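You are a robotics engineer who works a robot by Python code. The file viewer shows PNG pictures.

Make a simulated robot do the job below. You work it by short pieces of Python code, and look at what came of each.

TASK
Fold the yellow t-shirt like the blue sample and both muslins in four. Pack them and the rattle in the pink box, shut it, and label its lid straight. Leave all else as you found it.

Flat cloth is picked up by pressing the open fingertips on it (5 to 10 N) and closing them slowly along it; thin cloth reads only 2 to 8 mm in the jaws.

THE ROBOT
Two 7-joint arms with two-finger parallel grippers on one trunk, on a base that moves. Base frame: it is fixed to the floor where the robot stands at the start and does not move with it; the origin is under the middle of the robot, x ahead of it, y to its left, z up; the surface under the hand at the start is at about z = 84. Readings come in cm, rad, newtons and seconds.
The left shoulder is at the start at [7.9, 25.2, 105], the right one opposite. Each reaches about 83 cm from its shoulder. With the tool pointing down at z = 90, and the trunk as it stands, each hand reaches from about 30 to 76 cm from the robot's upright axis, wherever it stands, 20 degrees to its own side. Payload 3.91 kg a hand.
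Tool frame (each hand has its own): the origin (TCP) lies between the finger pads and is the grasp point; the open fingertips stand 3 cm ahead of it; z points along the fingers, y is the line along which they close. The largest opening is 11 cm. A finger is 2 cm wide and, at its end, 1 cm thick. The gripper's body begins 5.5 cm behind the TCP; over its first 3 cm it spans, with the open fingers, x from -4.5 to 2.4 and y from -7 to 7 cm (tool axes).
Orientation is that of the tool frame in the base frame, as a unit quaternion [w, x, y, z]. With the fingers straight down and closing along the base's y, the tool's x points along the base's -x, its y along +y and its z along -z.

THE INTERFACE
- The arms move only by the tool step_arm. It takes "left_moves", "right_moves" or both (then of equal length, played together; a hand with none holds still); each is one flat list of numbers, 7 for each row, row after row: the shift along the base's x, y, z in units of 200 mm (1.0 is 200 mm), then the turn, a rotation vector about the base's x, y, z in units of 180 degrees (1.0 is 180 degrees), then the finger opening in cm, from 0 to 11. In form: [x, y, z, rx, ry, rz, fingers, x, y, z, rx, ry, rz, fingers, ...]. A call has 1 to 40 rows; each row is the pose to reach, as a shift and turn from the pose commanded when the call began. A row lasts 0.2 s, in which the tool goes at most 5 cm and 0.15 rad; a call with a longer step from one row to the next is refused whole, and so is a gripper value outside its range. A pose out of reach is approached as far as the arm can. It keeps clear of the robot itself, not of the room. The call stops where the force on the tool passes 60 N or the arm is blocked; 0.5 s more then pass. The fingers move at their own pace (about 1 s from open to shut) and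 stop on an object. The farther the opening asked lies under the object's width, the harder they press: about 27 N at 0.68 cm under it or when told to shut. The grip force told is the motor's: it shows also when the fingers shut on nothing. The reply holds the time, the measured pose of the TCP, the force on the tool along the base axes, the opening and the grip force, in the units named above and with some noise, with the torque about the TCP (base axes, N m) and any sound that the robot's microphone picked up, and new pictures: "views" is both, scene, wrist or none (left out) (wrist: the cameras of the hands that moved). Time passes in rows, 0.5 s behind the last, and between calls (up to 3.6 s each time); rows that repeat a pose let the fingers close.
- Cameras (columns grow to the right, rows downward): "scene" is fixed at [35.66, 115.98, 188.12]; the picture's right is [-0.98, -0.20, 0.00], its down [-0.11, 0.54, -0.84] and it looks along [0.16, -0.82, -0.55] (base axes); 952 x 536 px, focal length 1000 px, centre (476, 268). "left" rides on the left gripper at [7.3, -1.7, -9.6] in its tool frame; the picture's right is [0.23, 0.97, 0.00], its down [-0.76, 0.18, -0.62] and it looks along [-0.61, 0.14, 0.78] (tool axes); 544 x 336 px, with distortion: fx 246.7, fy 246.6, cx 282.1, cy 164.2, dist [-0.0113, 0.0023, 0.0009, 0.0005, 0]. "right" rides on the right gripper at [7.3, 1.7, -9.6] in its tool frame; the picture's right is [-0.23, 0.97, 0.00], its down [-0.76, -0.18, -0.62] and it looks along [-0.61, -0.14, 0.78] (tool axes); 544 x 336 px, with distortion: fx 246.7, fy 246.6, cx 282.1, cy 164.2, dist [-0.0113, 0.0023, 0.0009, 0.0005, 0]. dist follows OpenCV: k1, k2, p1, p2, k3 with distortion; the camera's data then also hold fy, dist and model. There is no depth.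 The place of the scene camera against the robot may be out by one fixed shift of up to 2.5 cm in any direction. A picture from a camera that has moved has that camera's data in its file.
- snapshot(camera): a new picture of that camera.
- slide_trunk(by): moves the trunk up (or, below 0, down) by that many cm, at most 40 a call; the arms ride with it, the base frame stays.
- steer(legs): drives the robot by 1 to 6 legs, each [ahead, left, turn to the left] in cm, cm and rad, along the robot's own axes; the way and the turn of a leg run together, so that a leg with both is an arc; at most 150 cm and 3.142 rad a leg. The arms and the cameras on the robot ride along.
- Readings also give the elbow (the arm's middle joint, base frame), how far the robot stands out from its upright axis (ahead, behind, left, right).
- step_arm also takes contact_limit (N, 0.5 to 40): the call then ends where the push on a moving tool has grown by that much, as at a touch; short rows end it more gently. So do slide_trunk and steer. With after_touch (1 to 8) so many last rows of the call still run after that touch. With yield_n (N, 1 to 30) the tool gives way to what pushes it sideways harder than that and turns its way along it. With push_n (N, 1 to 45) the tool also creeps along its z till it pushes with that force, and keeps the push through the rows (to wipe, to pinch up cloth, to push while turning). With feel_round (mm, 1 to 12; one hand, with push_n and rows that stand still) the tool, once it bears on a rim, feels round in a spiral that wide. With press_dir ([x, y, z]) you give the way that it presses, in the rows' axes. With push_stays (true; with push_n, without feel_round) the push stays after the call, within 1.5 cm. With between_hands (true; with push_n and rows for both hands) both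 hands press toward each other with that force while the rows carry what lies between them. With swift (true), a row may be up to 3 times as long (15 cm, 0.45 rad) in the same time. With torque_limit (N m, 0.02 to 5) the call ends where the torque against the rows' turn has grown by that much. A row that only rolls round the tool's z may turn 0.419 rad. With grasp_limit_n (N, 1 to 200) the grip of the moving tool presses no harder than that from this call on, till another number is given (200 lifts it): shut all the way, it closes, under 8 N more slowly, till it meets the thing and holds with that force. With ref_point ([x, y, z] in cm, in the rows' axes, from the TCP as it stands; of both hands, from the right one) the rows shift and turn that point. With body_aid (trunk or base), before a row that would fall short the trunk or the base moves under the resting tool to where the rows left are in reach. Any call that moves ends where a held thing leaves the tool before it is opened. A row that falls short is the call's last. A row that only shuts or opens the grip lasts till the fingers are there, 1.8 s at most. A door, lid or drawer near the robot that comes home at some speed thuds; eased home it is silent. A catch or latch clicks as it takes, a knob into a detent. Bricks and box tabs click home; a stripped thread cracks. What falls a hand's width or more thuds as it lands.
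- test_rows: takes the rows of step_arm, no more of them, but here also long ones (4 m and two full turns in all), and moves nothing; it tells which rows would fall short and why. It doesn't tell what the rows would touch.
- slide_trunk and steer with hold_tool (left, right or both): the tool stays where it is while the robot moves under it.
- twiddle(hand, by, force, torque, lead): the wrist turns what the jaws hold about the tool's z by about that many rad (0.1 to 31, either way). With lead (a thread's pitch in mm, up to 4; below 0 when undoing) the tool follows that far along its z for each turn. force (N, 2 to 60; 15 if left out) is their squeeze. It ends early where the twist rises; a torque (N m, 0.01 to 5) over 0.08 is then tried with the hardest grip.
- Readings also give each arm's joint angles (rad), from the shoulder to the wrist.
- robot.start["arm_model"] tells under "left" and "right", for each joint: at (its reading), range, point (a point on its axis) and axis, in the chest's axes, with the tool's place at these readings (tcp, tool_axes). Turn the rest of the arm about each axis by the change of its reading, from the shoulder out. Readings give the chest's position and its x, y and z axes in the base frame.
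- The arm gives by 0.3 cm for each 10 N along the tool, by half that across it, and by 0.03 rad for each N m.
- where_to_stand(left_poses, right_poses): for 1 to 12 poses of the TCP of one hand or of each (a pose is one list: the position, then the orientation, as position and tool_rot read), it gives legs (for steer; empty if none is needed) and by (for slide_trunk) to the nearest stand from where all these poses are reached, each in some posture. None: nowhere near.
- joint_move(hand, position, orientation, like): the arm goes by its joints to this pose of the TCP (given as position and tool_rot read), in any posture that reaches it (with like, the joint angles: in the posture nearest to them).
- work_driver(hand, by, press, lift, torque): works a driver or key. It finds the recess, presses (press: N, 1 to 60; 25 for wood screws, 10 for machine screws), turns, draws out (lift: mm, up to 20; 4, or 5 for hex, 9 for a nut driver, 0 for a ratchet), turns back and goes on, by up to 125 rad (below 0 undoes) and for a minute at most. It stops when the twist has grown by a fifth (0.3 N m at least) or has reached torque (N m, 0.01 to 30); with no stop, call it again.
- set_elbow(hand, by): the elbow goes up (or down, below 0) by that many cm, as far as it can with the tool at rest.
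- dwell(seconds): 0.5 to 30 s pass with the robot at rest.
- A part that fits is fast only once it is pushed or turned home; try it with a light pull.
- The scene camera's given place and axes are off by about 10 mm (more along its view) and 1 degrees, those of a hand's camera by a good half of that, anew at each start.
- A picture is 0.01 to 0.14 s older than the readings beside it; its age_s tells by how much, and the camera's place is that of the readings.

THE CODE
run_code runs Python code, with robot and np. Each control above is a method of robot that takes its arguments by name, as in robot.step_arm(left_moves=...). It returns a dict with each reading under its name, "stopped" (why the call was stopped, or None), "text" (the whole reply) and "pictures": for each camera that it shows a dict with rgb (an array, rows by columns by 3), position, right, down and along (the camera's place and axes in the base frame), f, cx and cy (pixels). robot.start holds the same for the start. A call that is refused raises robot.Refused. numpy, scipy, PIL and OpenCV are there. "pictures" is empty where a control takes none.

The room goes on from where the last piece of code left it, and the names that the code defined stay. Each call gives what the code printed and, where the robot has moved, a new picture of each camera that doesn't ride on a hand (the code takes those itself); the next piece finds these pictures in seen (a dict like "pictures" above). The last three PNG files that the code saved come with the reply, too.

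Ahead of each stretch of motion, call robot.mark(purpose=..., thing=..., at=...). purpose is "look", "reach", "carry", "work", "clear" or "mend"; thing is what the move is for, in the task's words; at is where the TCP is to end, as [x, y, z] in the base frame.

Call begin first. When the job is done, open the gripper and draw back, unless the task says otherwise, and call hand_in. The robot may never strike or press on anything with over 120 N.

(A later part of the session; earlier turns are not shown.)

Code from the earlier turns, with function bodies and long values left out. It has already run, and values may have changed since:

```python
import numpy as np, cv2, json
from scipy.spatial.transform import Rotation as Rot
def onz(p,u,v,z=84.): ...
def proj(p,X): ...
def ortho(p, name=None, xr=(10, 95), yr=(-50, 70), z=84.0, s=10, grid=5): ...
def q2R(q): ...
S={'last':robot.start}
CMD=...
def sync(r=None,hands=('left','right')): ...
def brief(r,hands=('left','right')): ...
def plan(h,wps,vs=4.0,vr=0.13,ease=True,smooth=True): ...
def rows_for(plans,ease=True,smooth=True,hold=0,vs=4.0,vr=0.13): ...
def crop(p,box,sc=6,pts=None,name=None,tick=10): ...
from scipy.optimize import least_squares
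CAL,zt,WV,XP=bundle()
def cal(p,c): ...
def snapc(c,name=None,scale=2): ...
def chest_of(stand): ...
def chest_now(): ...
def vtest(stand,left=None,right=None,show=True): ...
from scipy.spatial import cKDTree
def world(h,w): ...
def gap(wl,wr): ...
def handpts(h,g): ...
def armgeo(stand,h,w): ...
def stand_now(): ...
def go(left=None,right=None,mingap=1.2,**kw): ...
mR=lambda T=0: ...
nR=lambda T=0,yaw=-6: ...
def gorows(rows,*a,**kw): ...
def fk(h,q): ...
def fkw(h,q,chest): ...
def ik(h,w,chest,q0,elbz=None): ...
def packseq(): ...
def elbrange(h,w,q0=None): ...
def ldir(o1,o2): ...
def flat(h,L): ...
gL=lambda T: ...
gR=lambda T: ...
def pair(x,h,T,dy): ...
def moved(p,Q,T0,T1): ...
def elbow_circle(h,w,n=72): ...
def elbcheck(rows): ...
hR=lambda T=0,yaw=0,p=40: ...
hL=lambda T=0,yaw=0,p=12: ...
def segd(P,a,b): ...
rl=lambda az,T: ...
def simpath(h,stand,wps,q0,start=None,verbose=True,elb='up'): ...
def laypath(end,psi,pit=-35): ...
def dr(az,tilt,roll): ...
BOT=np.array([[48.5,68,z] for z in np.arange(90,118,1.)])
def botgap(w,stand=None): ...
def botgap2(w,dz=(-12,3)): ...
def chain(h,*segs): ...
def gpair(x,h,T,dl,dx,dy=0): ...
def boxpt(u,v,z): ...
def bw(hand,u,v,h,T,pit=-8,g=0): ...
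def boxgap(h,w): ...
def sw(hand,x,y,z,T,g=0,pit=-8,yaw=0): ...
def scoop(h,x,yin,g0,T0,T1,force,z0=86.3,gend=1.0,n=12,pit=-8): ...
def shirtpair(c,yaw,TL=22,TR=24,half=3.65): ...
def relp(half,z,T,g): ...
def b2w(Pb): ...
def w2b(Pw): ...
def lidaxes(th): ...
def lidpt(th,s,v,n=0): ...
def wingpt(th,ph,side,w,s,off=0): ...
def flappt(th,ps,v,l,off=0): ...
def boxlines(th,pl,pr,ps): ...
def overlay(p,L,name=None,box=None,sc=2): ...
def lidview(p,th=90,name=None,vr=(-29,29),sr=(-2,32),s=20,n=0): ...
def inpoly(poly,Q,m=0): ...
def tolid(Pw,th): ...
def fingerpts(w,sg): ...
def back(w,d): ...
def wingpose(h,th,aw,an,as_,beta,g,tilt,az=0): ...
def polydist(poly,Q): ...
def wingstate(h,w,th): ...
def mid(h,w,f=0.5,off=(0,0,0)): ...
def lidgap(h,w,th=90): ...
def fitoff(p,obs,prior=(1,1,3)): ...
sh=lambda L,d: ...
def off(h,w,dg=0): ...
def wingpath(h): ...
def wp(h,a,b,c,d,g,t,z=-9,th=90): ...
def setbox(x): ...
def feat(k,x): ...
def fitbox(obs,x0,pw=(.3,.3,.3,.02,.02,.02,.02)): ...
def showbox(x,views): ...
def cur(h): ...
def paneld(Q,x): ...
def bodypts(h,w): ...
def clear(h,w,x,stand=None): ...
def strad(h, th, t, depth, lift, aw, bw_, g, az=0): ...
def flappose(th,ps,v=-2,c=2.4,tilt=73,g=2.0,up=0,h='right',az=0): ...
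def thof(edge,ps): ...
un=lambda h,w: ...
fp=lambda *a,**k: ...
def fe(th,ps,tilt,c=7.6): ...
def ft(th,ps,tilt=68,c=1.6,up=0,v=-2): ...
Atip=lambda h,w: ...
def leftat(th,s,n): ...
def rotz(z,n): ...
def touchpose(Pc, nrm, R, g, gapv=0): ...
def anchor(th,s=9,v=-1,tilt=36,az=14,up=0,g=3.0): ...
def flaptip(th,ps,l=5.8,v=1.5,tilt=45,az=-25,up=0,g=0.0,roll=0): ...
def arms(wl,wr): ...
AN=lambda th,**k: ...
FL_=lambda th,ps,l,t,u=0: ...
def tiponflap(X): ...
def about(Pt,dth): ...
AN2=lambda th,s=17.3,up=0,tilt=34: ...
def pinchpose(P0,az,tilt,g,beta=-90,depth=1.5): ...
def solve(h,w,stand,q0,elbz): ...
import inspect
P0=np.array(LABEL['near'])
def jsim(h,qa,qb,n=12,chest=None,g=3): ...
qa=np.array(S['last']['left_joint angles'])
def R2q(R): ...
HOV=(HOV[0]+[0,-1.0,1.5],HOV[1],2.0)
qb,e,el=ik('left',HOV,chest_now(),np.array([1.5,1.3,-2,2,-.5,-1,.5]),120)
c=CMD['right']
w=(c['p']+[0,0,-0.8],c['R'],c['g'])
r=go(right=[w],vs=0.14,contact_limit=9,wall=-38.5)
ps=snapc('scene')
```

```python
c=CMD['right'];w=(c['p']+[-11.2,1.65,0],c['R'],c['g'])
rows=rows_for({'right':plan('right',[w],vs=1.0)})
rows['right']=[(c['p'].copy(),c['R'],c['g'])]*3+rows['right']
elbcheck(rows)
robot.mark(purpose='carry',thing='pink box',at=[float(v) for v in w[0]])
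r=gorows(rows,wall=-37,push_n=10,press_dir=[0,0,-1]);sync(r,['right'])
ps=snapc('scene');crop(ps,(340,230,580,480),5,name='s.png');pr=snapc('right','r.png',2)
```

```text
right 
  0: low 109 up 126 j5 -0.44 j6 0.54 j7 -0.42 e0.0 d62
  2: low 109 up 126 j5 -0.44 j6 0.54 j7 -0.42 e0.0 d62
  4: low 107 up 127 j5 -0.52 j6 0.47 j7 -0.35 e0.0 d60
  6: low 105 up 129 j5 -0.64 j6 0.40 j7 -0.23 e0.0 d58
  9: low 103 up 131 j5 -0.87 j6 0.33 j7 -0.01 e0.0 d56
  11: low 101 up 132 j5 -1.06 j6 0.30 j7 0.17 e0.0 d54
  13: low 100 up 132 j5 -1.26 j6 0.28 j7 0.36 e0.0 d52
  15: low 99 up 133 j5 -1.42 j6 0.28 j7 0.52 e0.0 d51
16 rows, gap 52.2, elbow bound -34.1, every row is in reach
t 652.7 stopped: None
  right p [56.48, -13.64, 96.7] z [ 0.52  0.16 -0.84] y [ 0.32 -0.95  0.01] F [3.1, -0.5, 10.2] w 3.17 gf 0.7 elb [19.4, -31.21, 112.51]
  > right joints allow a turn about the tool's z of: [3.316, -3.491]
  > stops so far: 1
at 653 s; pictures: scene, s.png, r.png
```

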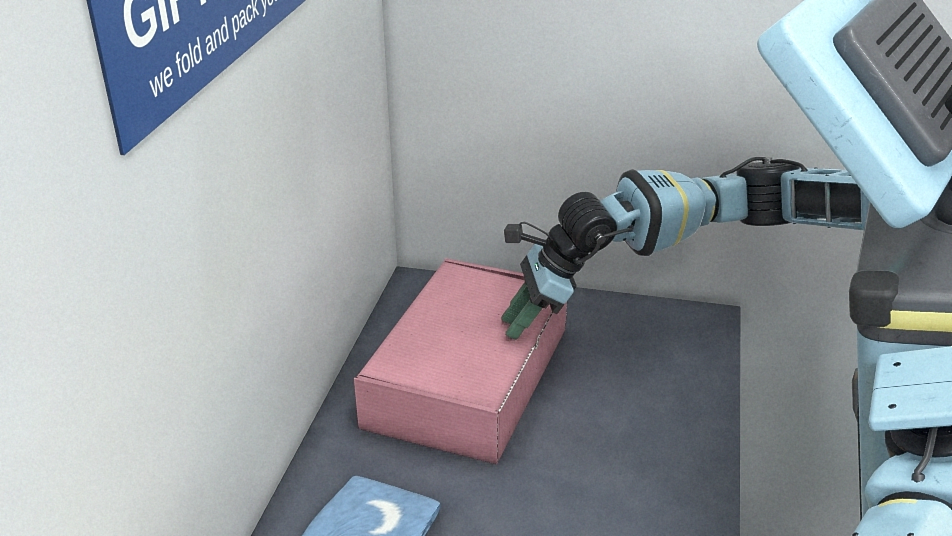

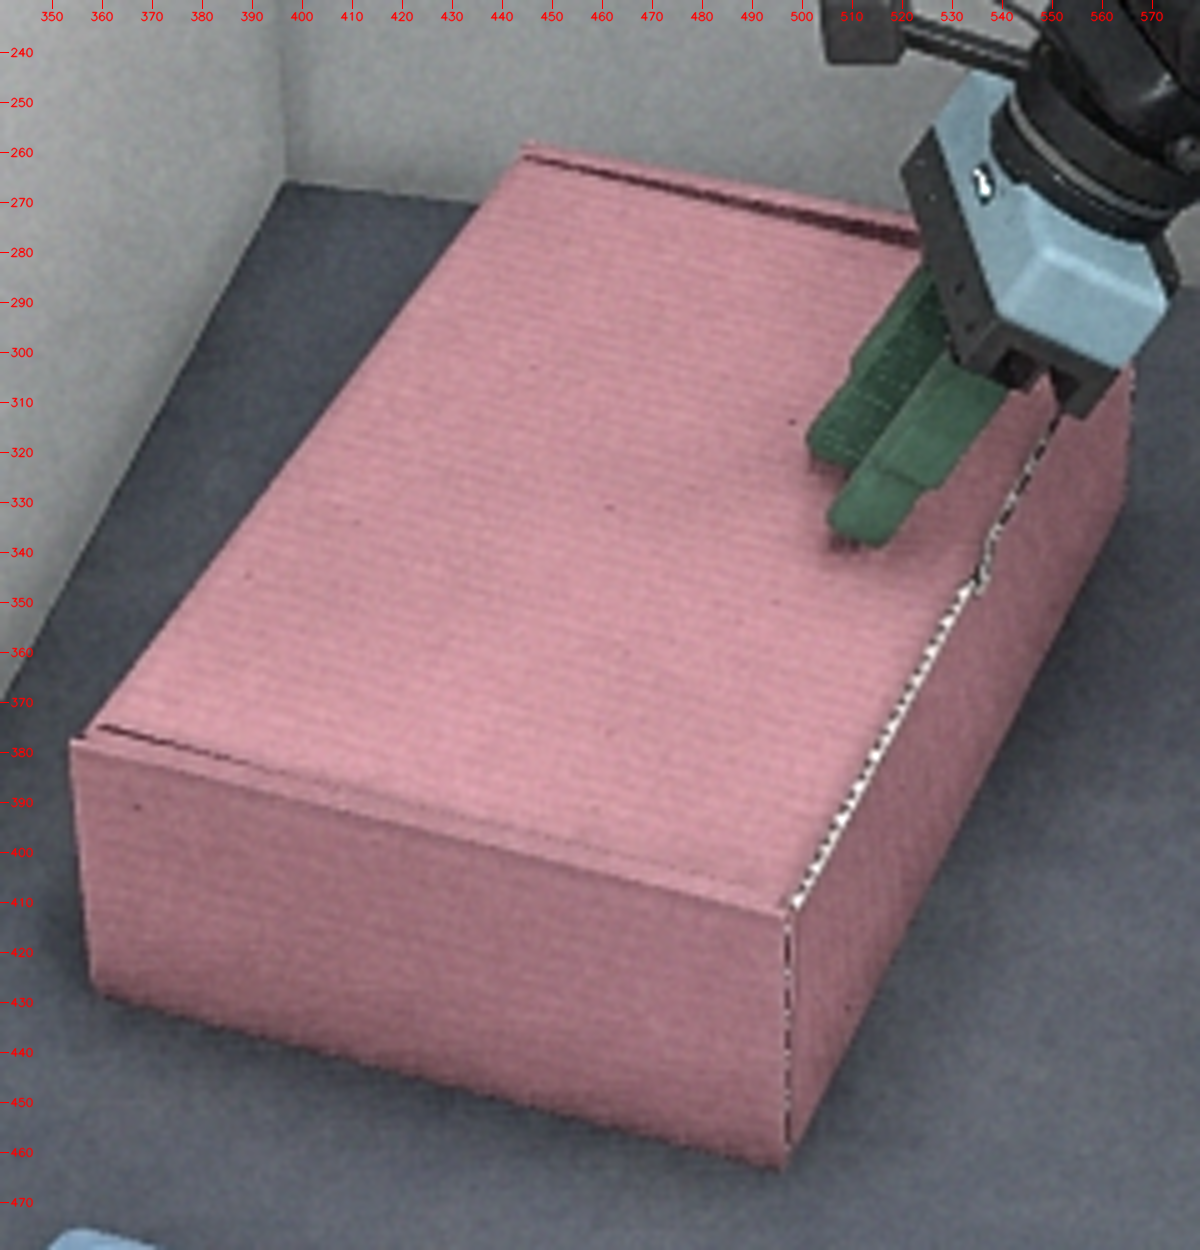

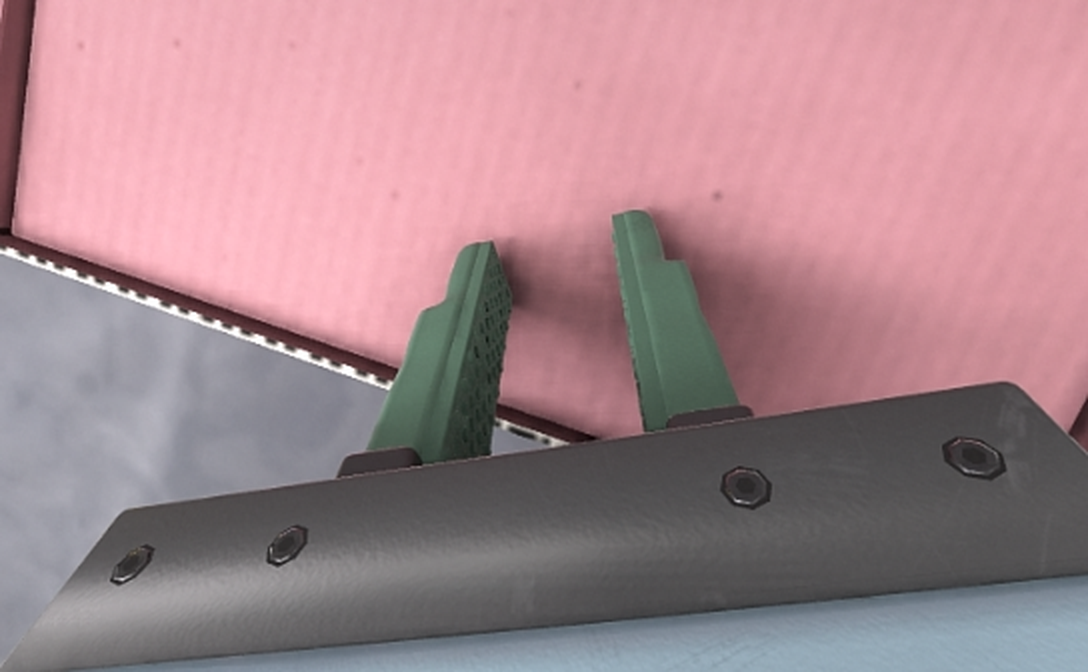

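```python
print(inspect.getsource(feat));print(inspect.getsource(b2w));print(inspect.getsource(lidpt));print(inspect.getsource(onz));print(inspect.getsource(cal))
def c2p(u,v,box,sc): return (box[0]+u/sc-.5,box[1]+v/sc-.5)
bx=(340,230,580,480)
for nm,uv,z in [('backleft top',(71,738),94.2),('frontleft top',(788,917),94.2),('backright top',(525,141),94.2),('backleft bot',(93,985),84.25),('frontleft bot',(786,1170),84.25),('frontright bot',(1128,492),84.25),('frontright top',(1135,375),94.2)]:
    print(nm,np.round(onz(ps,c2p(*uv,bx,5),z),2))
im=ortho(ps,'o.png',xr=(45,85),yr=(-38,14),z=94.2,s=20)
```

```text
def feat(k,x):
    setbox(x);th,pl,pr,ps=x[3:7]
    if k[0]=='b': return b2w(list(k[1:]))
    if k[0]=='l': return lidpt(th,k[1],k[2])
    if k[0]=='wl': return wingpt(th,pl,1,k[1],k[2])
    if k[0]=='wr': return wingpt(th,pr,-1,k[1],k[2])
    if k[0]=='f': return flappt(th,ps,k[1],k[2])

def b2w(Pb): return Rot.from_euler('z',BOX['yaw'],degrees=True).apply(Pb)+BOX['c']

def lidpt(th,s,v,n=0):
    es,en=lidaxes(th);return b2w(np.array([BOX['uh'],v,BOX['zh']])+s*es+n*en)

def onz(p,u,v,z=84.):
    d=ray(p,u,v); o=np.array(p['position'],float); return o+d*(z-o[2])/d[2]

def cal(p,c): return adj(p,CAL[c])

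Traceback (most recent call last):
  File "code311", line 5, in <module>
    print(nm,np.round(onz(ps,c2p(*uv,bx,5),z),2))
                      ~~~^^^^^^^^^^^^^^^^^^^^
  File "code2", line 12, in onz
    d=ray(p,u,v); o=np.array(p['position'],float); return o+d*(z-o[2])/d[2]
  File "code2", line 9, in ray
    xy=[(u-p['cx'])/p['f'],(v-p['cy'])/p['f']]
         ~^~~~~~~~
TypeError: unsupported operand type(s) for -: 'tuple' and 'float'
at 653 s; pictures: none, as the robot has not moved
```

```python
for nm,uv,z in [('backleft top',(71,738),94.2),('frontleft top',(788,917),94.2),('backright top',(525,141),94.2),('backleft bot',(93,985),84.25),('frontleft bot',(786,1170),84.25),('frontright bot',(1128,492),84.25),('frontright top',(1135,375),94.2)]:
    print(nm,np.round(onz(ps,*c2p(*uv,bx,5),z),2))
im=ortho(ps,'o.png',xr=(45,85),yr=(-38,14),z=94.2,s=20)
```

```text
backleft top [78.95  2.98 94.2 ]
frontleft top [56.3   7.33 94.2 ]
backright top [ 72.77 -32.52  94.2 ]
backleft bot [79.11  2.83 84.25]
frontleft bot [56.42  7.19 84.25]
frontright bot [ 50.37 -28.62  84.25]
frontright top [ 49.64 -21.5   94.2 ]
at 653 s; pictures: o.png
```

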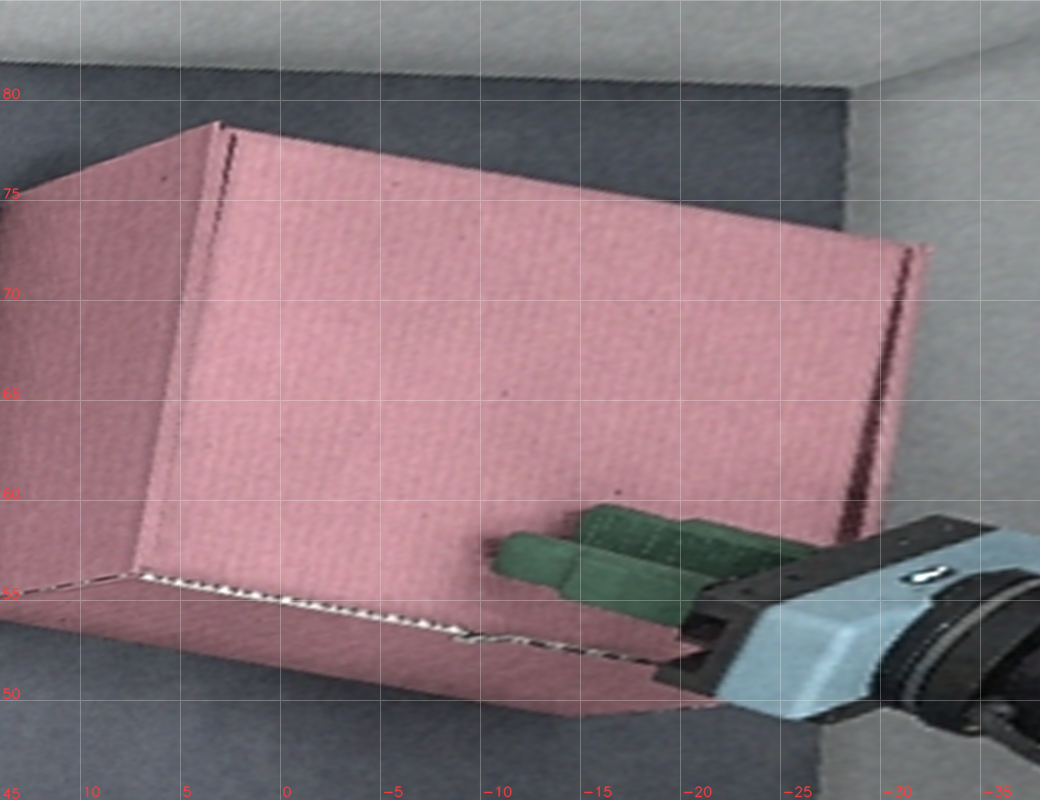

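```python
X=np.array([64.6,-12.7,-10.0,-2,88,88,90.]);setbox(X)
pl=snapc('left');PL0=pl
C=np.array([(65.1,44.35,91.7),(65.5,52.0,91.7),(77.0,51.4,91.7),(76.5,43.8,91.7)])
print(proj(pl,C))
crop(pl,(180,0,340,130),8,pts=proj(pl,C),name='l.png',tick=5)
print(CAL['left'],pl['position'])
```

```text
[[243.9944437  108.2556274 ]
 [260.06927202   9.29117747]
 [299.31403585   5.01313393]
 [282.02437224  75.00367344]]
[ 0.5670255   0.19472216 -0.29203377 -0.00332634  0.00920995 -0.00191377] [46.89203886 55.46725547 98.6059331 ]
at 653 s; pictures: l.png
```

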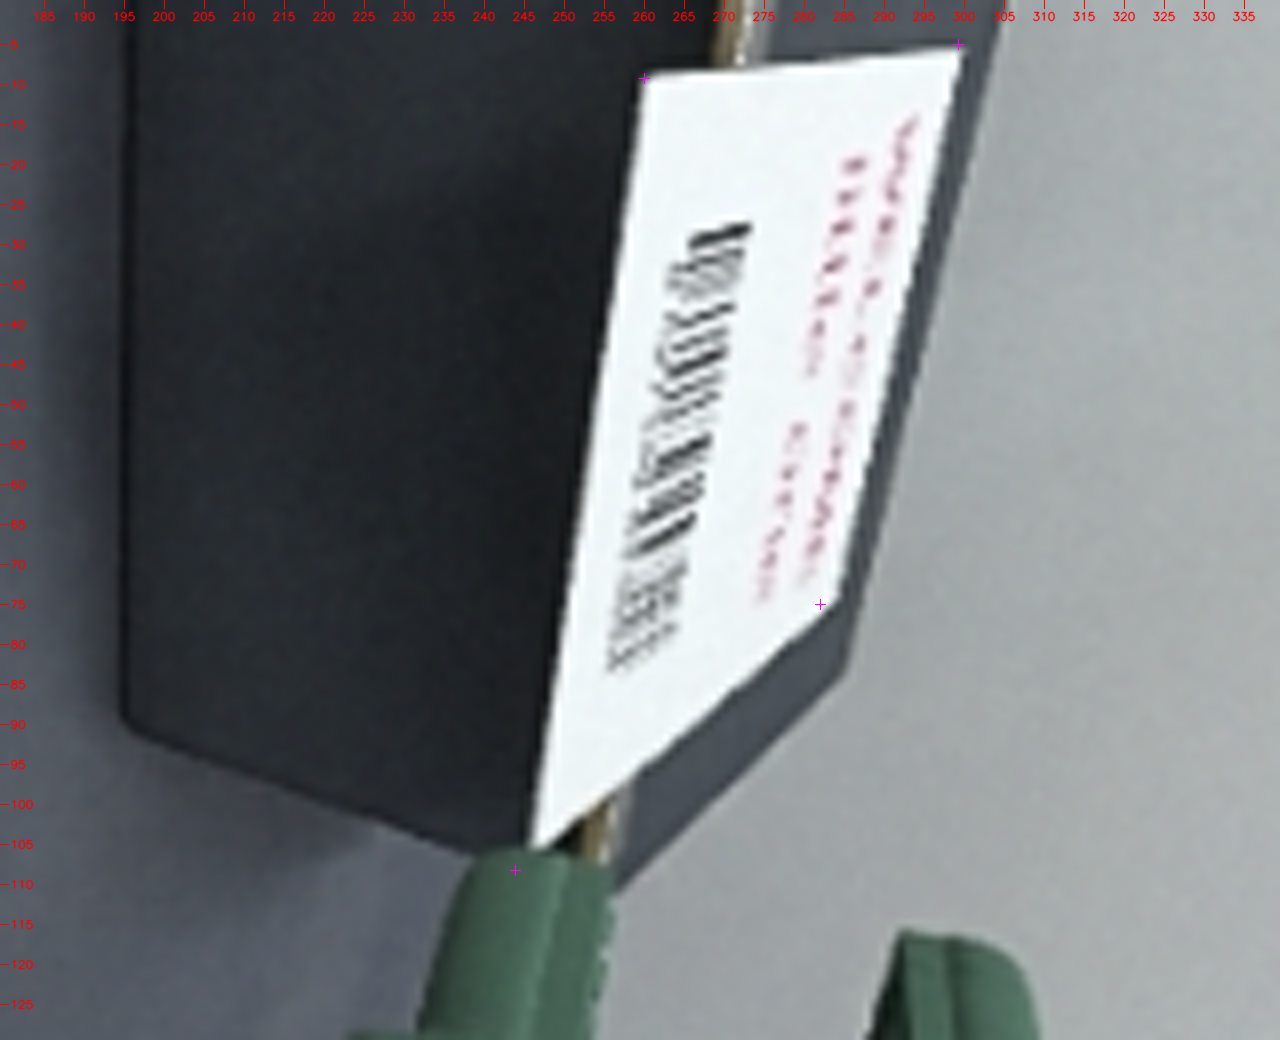

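```python
def labpts(x):
    cx,cy,cz,yaw,L,W=x;Rz=Rot.from_euler('z',yaw,degrees=True)
    return Rz.apply([[0,-W/2,0],[0,W/2,0],[L,W/2,0],[L,-W/2,0]])+[cx,cy,cz]
uv=np.array([(245.9,106.6),(260.1,8.7),(299.7,5.3),(284.0,74.6)])
x0=np.array([65.3,48.18,91.7,-3,11.4,7.6])
s=least_squares(lambda x:np.r_[(proj(PL0,labpts(x))-uv).ravel(),(x-x0)*[2,2,2,.3,4,4]],x0);print(np.round(s.x,2),np.round(s.fun,1));LX=s.x
near=lidpt(-1,22.15/2+5.7,0);print('near edge on the lid',near)
q0=np.array([1.72,-0.13,-1.99,1.3,0.39,-1.6,0.47])
for st in [stand_now(),(1.59,16.42,-12,116),(1.59,16.42,-12,110),(3,12,-20,124.6),(3,14,-18,124.6),(4,12,-15,124.6),(3,14,-18,118)]:
    for tilt in (75,83):
        w=pinchpose(near+[0,0,11.4*np.cos(np.radians(tilt))],-10,tilt,0,depth=1.6)
        q,e,el=ik('left',w,chest_of(st),q0,118)
        wr=anchor(-1,7,0,35,35,0,3)
        print(np.round(st),tilt,np.round(q,2),'e %.1f'%e,np.round(el),'d %.0f'%armgeo(st,'left',w)[0],'right',np.round(armgeo(st,'right',wr)))
    vtest(st,left=[w]);vtest(st,right=[wr])
```

```text
[65.31 48.28 91.77 -3.1  11.47  7.52] [-0.9  0.1  1.1  0.3  0.2 -0.2 -1.1 -0.4  0.   0.2  0.1 -0.   0.3 -0.3]
near edge on the lid [ 59.11221288 -11.73235507  93.90723588]
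[  2.  16. -12. 125.] 75 [ 1.64 -0.4  -2.08  0.88  0.25 -1.26  0.4 ] e 0.0 [ 35.  19. 116.] d 60 right [ 59. -27.]
[  2.  16. -12. 125.] 83 [ 1.42 -0.4  -1.9   0.74 -0.18 -1.26  0.38] e 0.1 [ 33.  20. 110.] d 62 right [ 59. -27.]
(1.58, 16.42, np.float64(-11.974817918234205), 124.57) left hand would fall short: row 1 (row 1: the arm would meet the robot's body; short by 1.6 cm and 0.0 rad
(1.58, 16.42, np.float64(-11.974817918234205), 124.57) every row is in reach
[  2.  16. -12. 116.] 75 [ 2.13 -0.4  -2.18  1.17  0.59 -1.33  0.51] e 0.0 [ 38.  19. 117.] d 57 right [ 56. -30.]
[  2.  16. -12. 116.] 83 [ 1.98 -0.4  -2.18  1.11  0.34 -1.43  0.53] e 0.0 [ 38.  19. 113.] d 58 right [ 56. -30.]
(1.59, 16.42, -12, 116) left hand would fall short: row 1 (row 1: the arm would meet the other arm; short by 0.5 cm and 0.0 rad
(1.59, 16.42, -12, 116) every row is in reach
[  2.  16. -12. 110.] 75 [ 2.43 -0.4  -2.17  1.29  0.76 -1.33  0.52] e 0.0 [ 39.  19. 117.] d 55 right [ 55. -31.]
[  2.  16. -12. 110.] 83 [ 2.29 -0.4  -2.18  1.27  0.52 -1.45  0.56] e 0.0 [ 39.  19. 113.] d 55 right [ 55. -31.]
(1.59, 16.42, -12, 110) every row is in reach
(1.59, 16.42, -12, 110) every row is in reach
[  3.  12. -20. 125.] 75 [ 1.73 -0.09 -2.09  1.36  0.24 -1.52  0.53] e 0.0 [ 44.  18. 118.] d 54 right [ 60. -27.]
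[  3.  12. -20. 125.] 83 [ 1.74 -0.2  -2.32  1.26  0.25 -1.55  0.72] e 0.0 [ 42.  15. 118.] d 55 right [ 60. -27.]
(3, 12, -20, 124.6) every row is in reach
(3, 12, -20, 124.6) every row is in reach
[  3.  14. -18. 125.] 75 [ 1.73 -0.2  -2.12  1.22  0.28 -1.45  0.52] e 0.0 [ 42.  18. 118.] d 56 right [ 60. -27.]
[  3.  14. -18. 125.] 83 [ 1.74 -0.33 -2.38  1.12  0.33 -1.46  0.73] e 0.0 [ 40.  15. 118.] d 57 right [ 60. -27.]
(3, 14, -18, 124.6) every row is in reach
(3, 14, -18, 124.6) every row is in reach
[  4.  12. -15. 125.] 75 [ 1.73 -0.2  -2.11  1.29  0.25 -1.47  0.52] e 0.0 [ 43.  18. 118.] d 55 right [ 57. -31.]
[  4.  12. -15. 125.] 83 [ 1.74 -0.32 -2.35  1.19  0.28 -1.49  0.72] e 0.0 [ 40.  15. 118.] d 56 right [ 57. -31.]
(4, 12, -15, 124.6) every row is in reach
(4, 12, -15, 124.6) every row is in reach
[  3  14 -18 118] 75 [ 2.04 -0.19 -2.12  1.41  0.46 -1.52  0.55] e 0.0 [ 44.  18. 118.] d 53 right [ 57. -30.]
[  3  14 -18 118] 83 [ 2.06 -0.31 -2.34  1.35  0.46 -1.53  0.74] e 0.0 [ 42.  15. 118.] d 54 right [ 57. -30.]
(3, 14, -18, 118) every row is in reach
(3, 14, -18, 118) every row is in reach
at 653 s; pictures: scene
```

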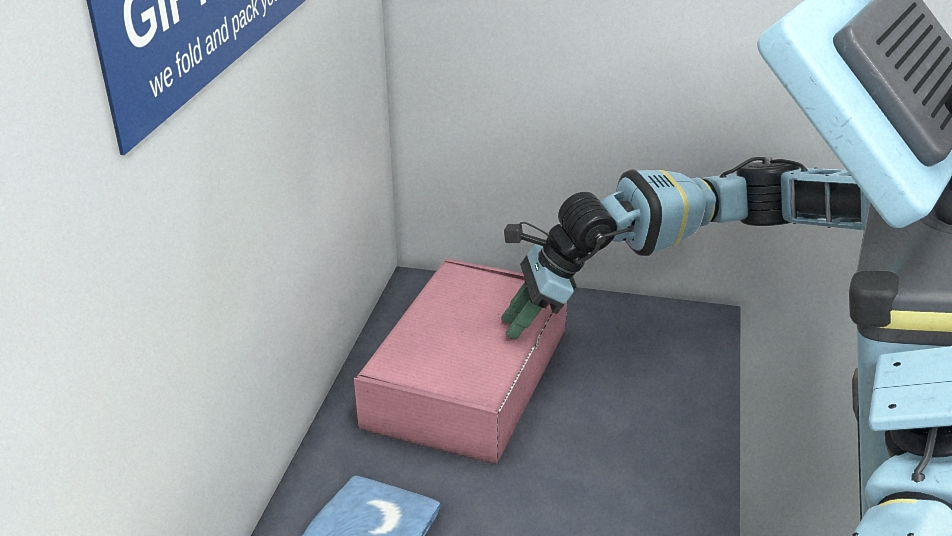

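```python
wl=cur('left') if False else (np.array(S['last']['left_position']),q2R(S['last']['left_tool_rot']),2.0)
T=wl[0]+wl[1].apply([[sx,sy,3] for sx in(-1,1) for sy in(-1,1,-2,2)])
crop(PL0,(220,90,330,170),10,pts=proj(PL0,T),name='l.png',tick=5)
ST2=(3,12,-20,124.6)
def predrive(w,st2,st1=None):
    st1=st1 or stand_now();Q=Rot.from_euler('z',st1[2]-st2[2],degrees=True)
    return (np.array([st1[0],st1[1],0])+Q.apply(w[0]-[st2[0],st2[1],0]),Q*w[1],w[2])
RP=anchor(-1,6.8,0,30,30,0,3.0);RH=(back(RP,8)[0]+[0,-1,2],RP[1],3.0);RH0=predrive(RH,ST2)
print(np.round(RH[0],1),np.round(RH0[0],1),np.round(RH0[1].apply([0,0,1]),2),armgeo(stand_now(),'right',RH0),armgeo(ST2,'right',RH),armgeo(ST2,'right',RP))
P0=LX[:3];PK=pinchpose(P0,LX[3],82,2.4,depth=1.6)
print(np.round(PK[0],2),world('left',PK)[:,2].min(),np.round(np.abs(handpts('left',2.4)).max(0),1))
c=CMD['right'];up=(c['p']+[0.3,0.2,2.5],c['R'],c['g'])
rows=rows_for({'left':plan('left',[back(PK,3.2),PK],vs=1.6),'right':plan('right',[up,RH0],vs=3)})
elbcheck(rows);gorows(rows,dry=True,wall=-37)
print([round(botgap(w),1) for w in rows['left']])
```

```text
[ 63.8 -16.3 106.2] [ 65.7  -3.2 106.2] [ 0.44  0.23 -0.87] (np.float64(57.03845633634358), np.float64(-23.13596060359238)) (np.float64(57.04574089386099), np.float64(-31.210738674393554)) (np.float64(61.41793305000795), np.float64(-24.718806804647713))
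[63.95 48.36 92.19] 87.50834016068426 [10.   5.5 22.5]
left 
  0: low 91 up 124 j5 -0.49 j6 -1.09 j7 0.73 e0.0 d39
  1: low 91 up 123 j5 -0.55 j6 -1.12 j7 0.83 e0.0 d41
  3: low 91 up 121 j5 -0.63 j6 -1.20 j7 0.98 e0.0 d44
  4: low 91 up 121 j5 -0.64 j6 -1.20 j7 1.00 e0.0 d45
  5: low 91 up 121 j5 -0.63 j6 -1.19 j7 1.02 e0.0 d46
  6: low 91 up 121 j5 -0.62 j6 -1.18 j7 1.03 e0.0 d47
  8: low 91 up 121 j5 -0.61 j6 -1.16 j7 1.05 e0.0 d47
  9: low 91 up 121 j5 -0.60 j6 -1.16 j7 1.05 e0.0 d48
right 
  0: low 99 up 133 j5 -1.45 j6 0.27 j7 0.54 e0.0 d51
  1: low 99 up 133 j5 -1.43 j6 0.28 j7 0.52 e0.0 d51
  3: low 100 up 134 j5 -1.36 j6 0.29 j7 0.47 e0.0 d50
  4: low 100 up 135 j5 -1.24 j6 0.31 j7 0.35 e0.0 d51
  5: low 101 up 135 j5 -1.06 j6 0.33 j7 0.17 e0.0 d52
  6: low 103 up 136 j5 -0.85 j6 0.37 j7 -0.00 e0.0 d53
  8: low 109 up 135 j5 -0.51 j6 0.54 j7 -0.28 e0.0 d58
  9: low 111 up 134 j5 -0.44 j6 0.60 j7 -0.33 e0.0 d59
10 rows, gap 45.7, elbow bound -34.1, every row is in reach
NOT MOVED
[np.float64(16.5), np.float64(15.8), np.float64(15.2), np.float64(15.0), np.float64(14.8), np.float64(14.7), np.float64(14.6), np.float64(14.6), np.float64(14.5), np.float64(14.5)]
at 653 s; pictures: scene, l.png
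```

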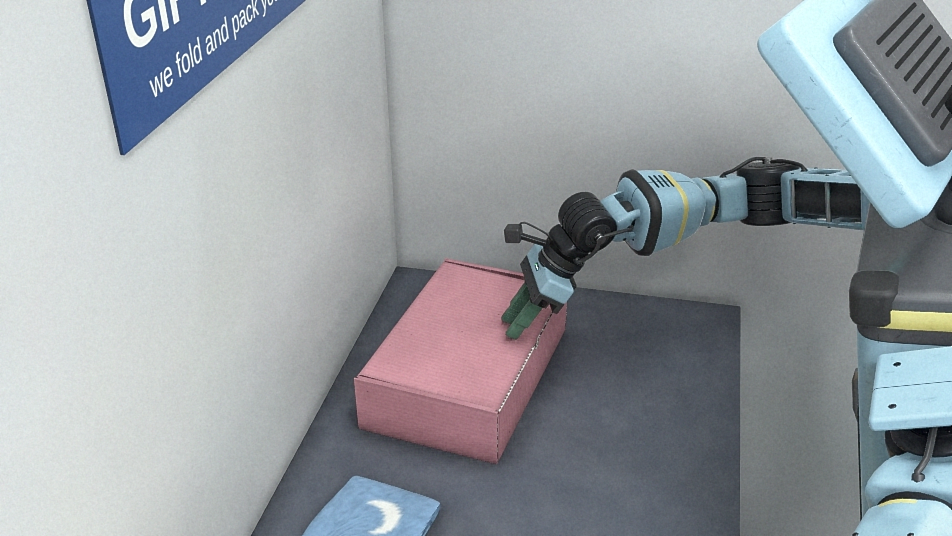

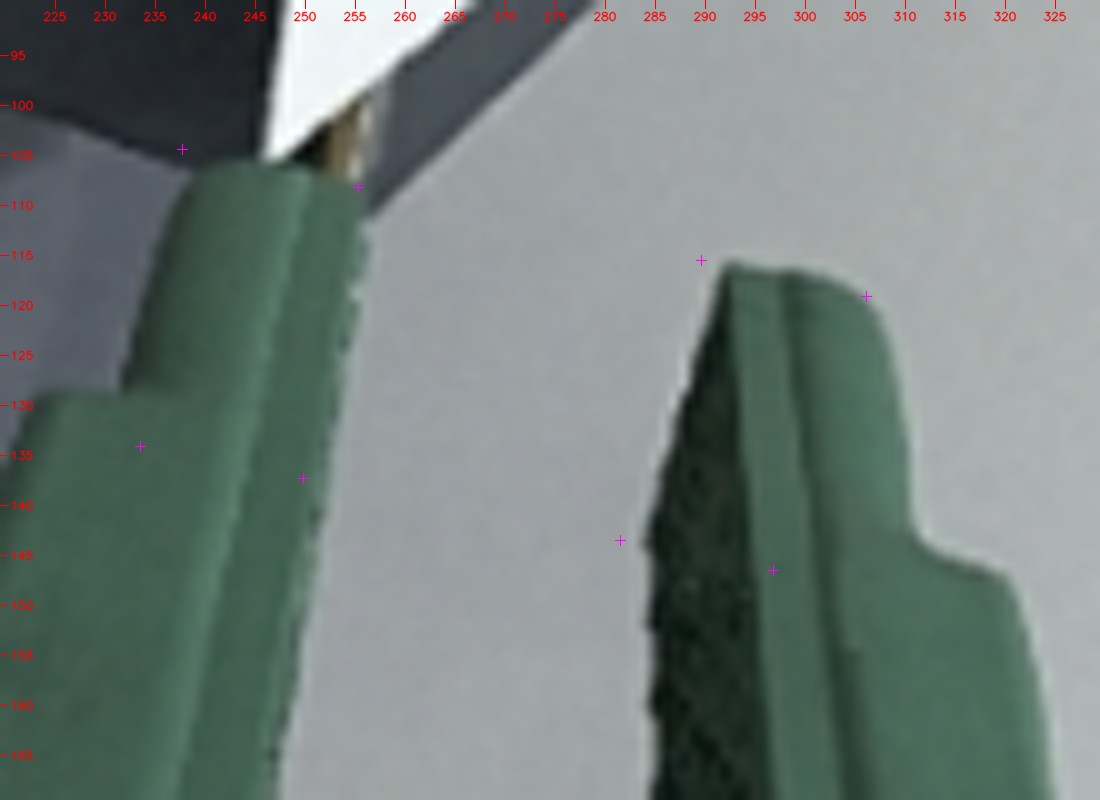

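```python
robot.mark(purpose='reach',thing='label',at=[float(v) for v in back(PK,3.0)[0]])
w1=back(PK,3.0)
rows=rows_for({'left':plan('left',[mid('left',w1,0.3),w1],vs=2),'right':plan('right',[up,RH0],vs=3)})
r=gorows(rows,wall=-37);print(r['left_joint angles'],r['chest position'])
pl=snapc('left');PL1=pl
crop(pl,(190,0,360,200),6,pts=proj(pl,labpts(LX)),name='l.png',tick=10)
pr=snapc('right','r.png',2)
```

```text
8 rows, gap 46.5, elbow bound -34.2, every row is in reach
t 655.1 stopped: None
  left p [61.0, 48.45, 92.58] z [ 0.99 -0.06 -0.14] y [ 0.14 -0.01  0.99] F [0.1, -0.2, -1.2] w 2.3 gf 0.1 elb [27.39, 67.49, 115.5]
  right p [65.53, -3.16, 105.63] z [ 0.43  0.23 -0.87] y [ 0.49 -0.87  0.  ] F [-0.1, -0.1, -0.2] w 3.15 gf 0.0 elb [29.09, -19.4, 118.5]
  > left joints allow a turn about the tool's z of: [4.014, -2.443]
  > right joints allow a turn about the tool's z of: [3.142, -2.967]
  > stops so far: 1
  !! off right [-0.17  0.   -0.61]
[1.234, 1.182, -1.827, 1.78, -0.75, -0.997, 0.717] [1.55, 16.87, 124.57]
at 655 s; pictures: scene, l.png, r.png
```

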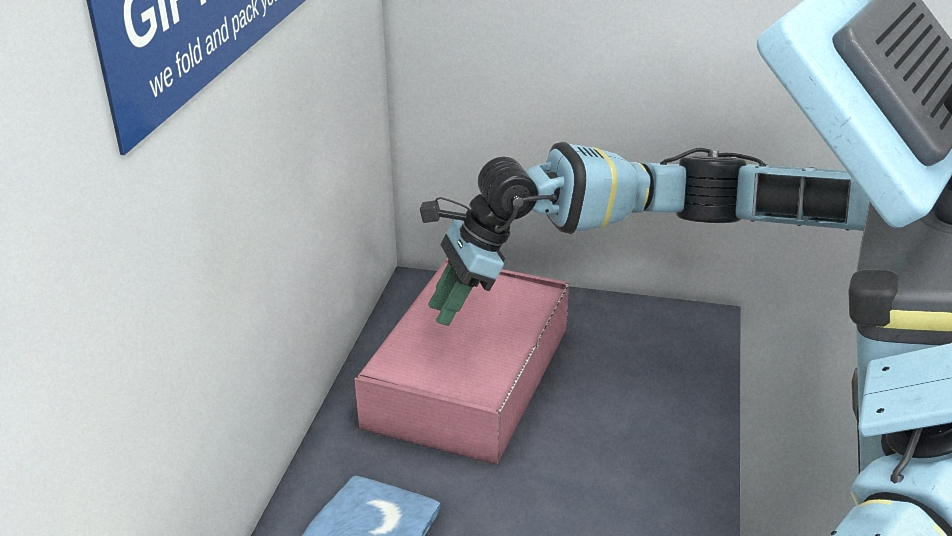

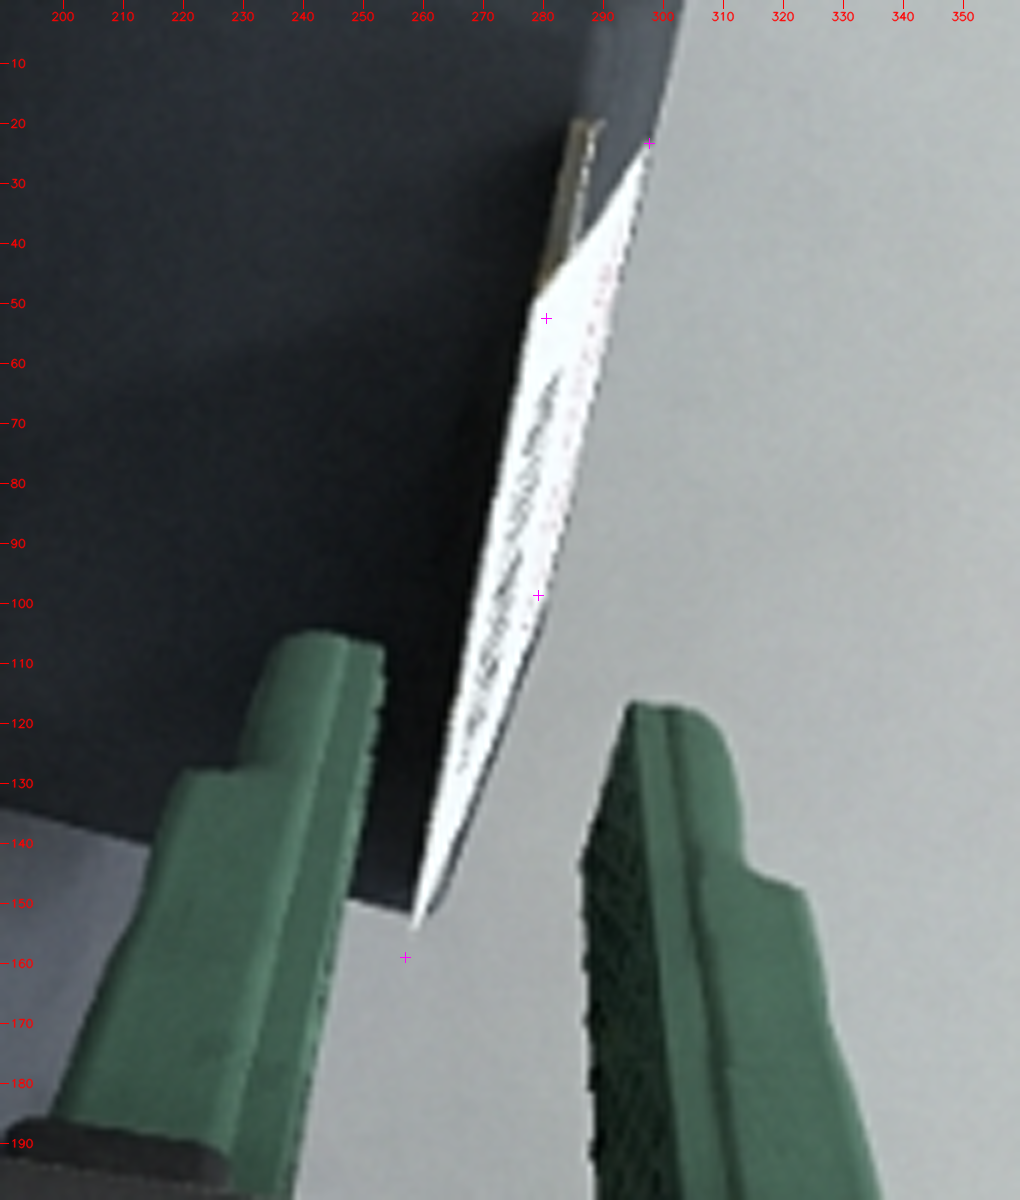

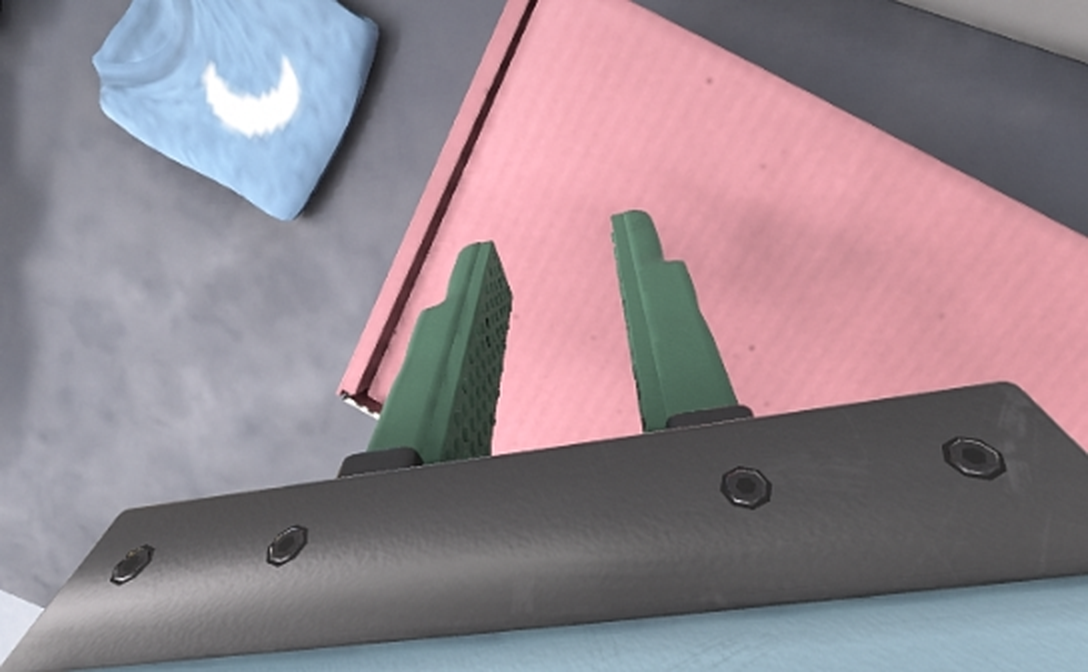

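```python
sync(r,['right'])
uv1=np.array([(258.3,155.0),(278.6,49.6),(297.6,23.0),(279.8,101.5)]);w1=np.array([1,1,1,.3])[:,None]
s=least_squares(lambda x:np.r_[(proj(PL0,labpts(x))-uv).ravel(),((proj(PL1,labpts(x))-uv1)*w1).ravel(),(x-x0)*[.5,.5,.5,.1,1,1]],x0);print(np.round(s.x,2),np.round(s.fun,1));LX=s.x
print(np.round(labpts(LX),2))
def lab2(x):
    cx,cy,cz,yaw,L,W,pit,rol=x;Rz=Rot.from_euler('ZYX',[yaw,pit,rol],degrees=True)
    return Rz.apply([[0,-W/2,0],[0,W/2,0],[L,W/2,0],[L,-W/2,0]])+[cx,cy,cz]
s2=least_squares(lambda x:np.r_[(proj(PL0,lab2(x))-uv).ravel(),((proj(PL1,lab2(x))-uv1)*w1).ravel(),(x-np.r_[x0,0,0])*[.5,.5,.5,.1,1,1,.1,.1]],np.r_[x0,0,0]);print(np.round(s2.x,2),np.round(s2.fun,1))
# peel bar: where it passes under the label's side edges, first picture
for u,v in[(270,8.3),(252.3,101.5)]: print(np.round(onz(PL0,u,v,LX[2]-.1),2))
```

```text
[65.86 48.16 91.63 -3.25 11.57  7.64] [-0.1 -1.   2.  -0.1  0.3 -0.1 -1.  -0.6 -1.8  1.1  0.9  0.6 -0.9 -0.2
 -0.4 -1.1  0.3 -0.  -0.  -0.   0.2  0. ]
[[65.64 44.34 91.63]
 [66.08 51.97 91.63]
 [77.63 51.32 91.63]
 [77.2  43.69 91.63]]
[65.83 48.18 91.63 -2.98 11.12  7.6  -0.89 -1.22] [ 0.8 -1.1  0.8 -0.4  0.2 -0.3  0.   0.3 -0.7  1.  -0.6  0.4 -0.2  0.2
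  0.2 -0.7  0.3  0.  -0.   0.  -0.3  0.  -0.1 -0.1]
[68.09 51.8  91.53]
[67.5  43.92 91.53]
at 655 s; pictures: none, as the robot has not moved
```

```python
P0=np.array([65.85,48.17,91.6]);PK=pinchpose(P0,-3.1,86,2.3,depth=1.5)
robot.mark(purpose='reach',thing='label',at=[float(v) for v in PK[0]])
r=go(left=[PK],vs=0.7,vr=0.02,contact_limit=5);print(r['left_joint angles'])
pl=snapc('left');PL2=pl
crop(pl,(190,0,360,220),5,pts=proj(pl,labpts(LX)),name='l.png',tick=10)
```

```text
6 rows, gap 45.6, elbow bound -23.0, every row is in reach
t 657.0 stopped: None
  left p [64.35, 48.15, 91.82] z [ 1.   -0.06 -0.07] y [ 0.07 -0.01  1.  ] F [0.3, -0.2, -1.1] w 2.3 gf 0.1 elb [29.2, 65.39, 113.79]
  > left joints allow a turn about the tool's z of: [4.014, -2.269]
  > stops so far: 1
[1.21, 1.086, -1.796, 1.611, -0.829, -0.99, 0.808]
at 657 s; pictures: scene, l.png
```

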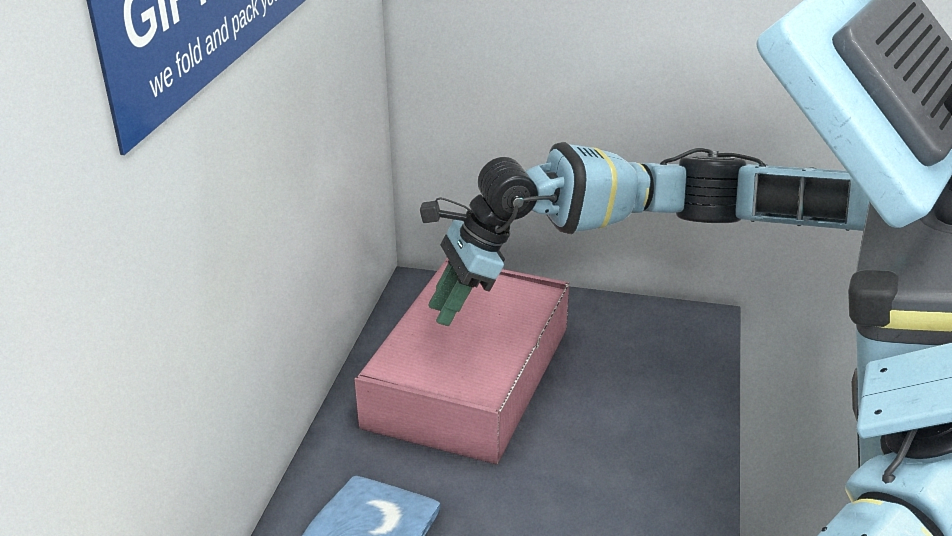

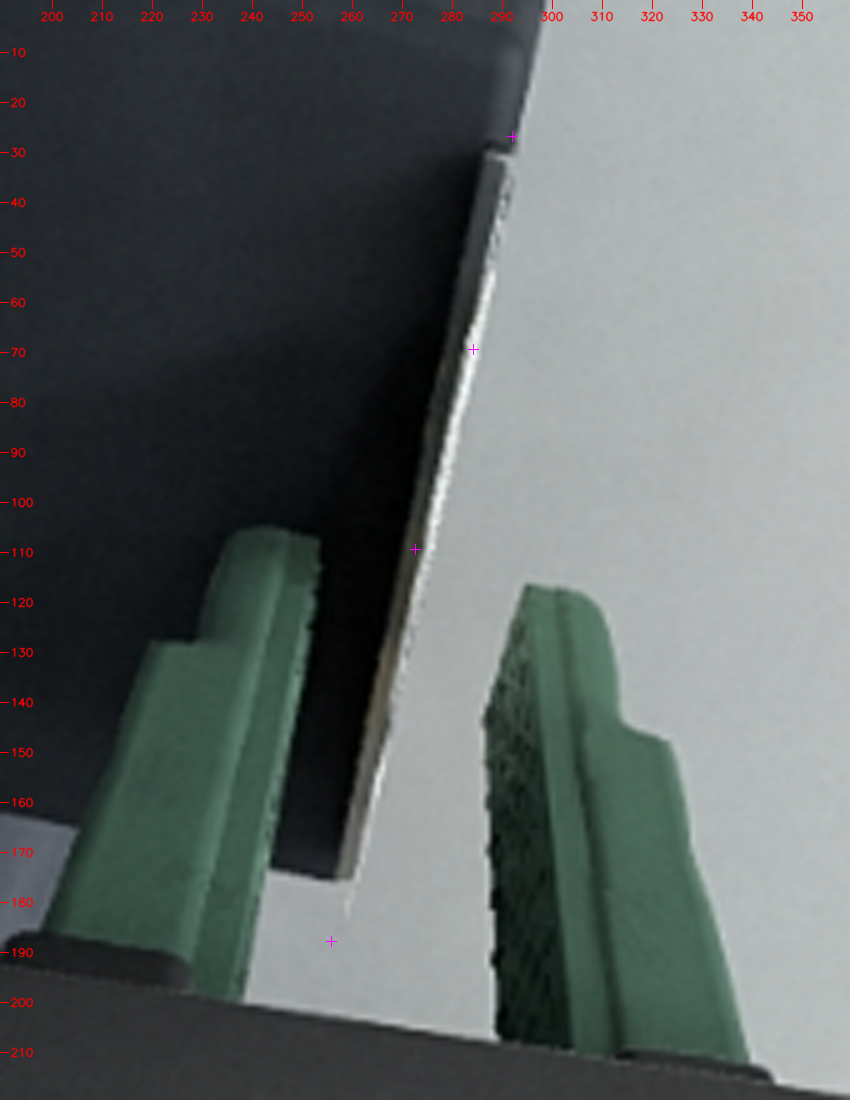

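```python
robot.mark(purpose='reach',thing='label',at=[float(v) for v in PK[0]])
r=gorows({'left':[(PK[0],PK[1],0.0)]*3});print(r['left_wrist_torque'])
pl=snapc('left');PL3=pl
crop(pl,(190,0,360,220),5,pts=proj(pl,labpts(LX)),name='l.png',tick=10)
```

```text
3 rows, gap 45.6, elbow bound -23.0, every row is in reach
t 657.9 stopped: None
  left p [64.36, 48.2, 91.99] z [ 1.   -0.06 -0.06] y [ 0.07 -0.    1.  ] F [-0.7, 0.3, 1.9] w 0.0 gf 27.2 elb [29.2, 65.39, 113.79]
  > left joints allow a turn about the tool's z of: [4.014, -2.269]
  > stops so far: 1
[-0.28, -0.25, -0.05]
at 658 s; pictures: scene, l.png
```

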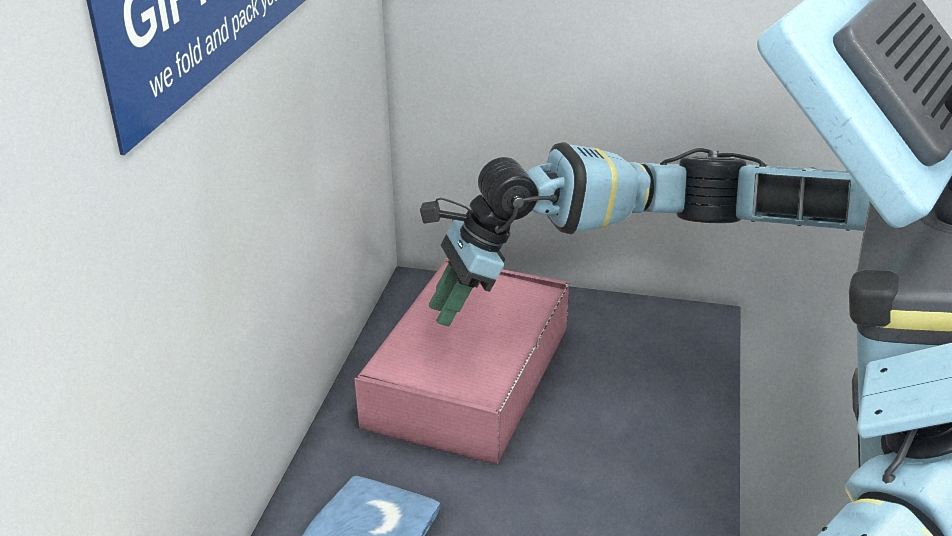

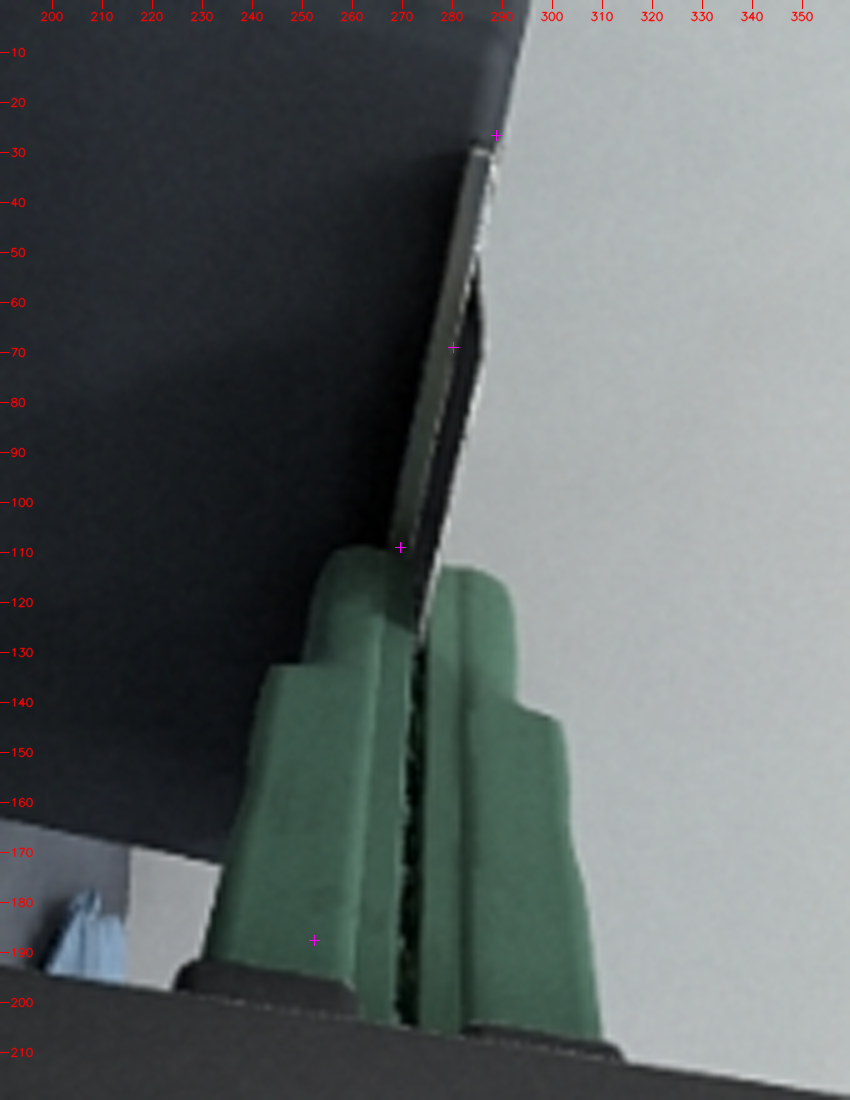

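```python
w=(PK[0]+[-3.0,0.15,3.5],PK[1],0.0)
robot.mark(purpose='carry',thing='label',at=[float(v) for v in w[0]])
r=go(left=[(PK[0]+[-0.6,0.03,1.2],PK[1],0.0),w],vs=0.6,contact_limit=15);print(r['left_wrist_torque'])
pl=snapc('left','l0.png');PL4=pl
crop(pl,(190,0,360,220),5,name='l.png',tick=10)
```

```text
9 rows, gap 45.5, elbow bound -23.0, every row is in reach
t 660.3 stopped: None
  left p [61.37, 48.33, 95.29] z [ 1.   -0.06 -0.07] y [ 0.07 -0.01  1.  ] F [0.3, -0.2, -1.4] w 0.0 gf 27.6 elb [27.1, 67.8, 116.2]
  > left joints allow a turn about the tool's z of: [3.84, -2.443]
  > stops so far: 1
[-0.05, -0.15, -0.03]
at 660 s; pictures: scene, l0.png, l.png
```

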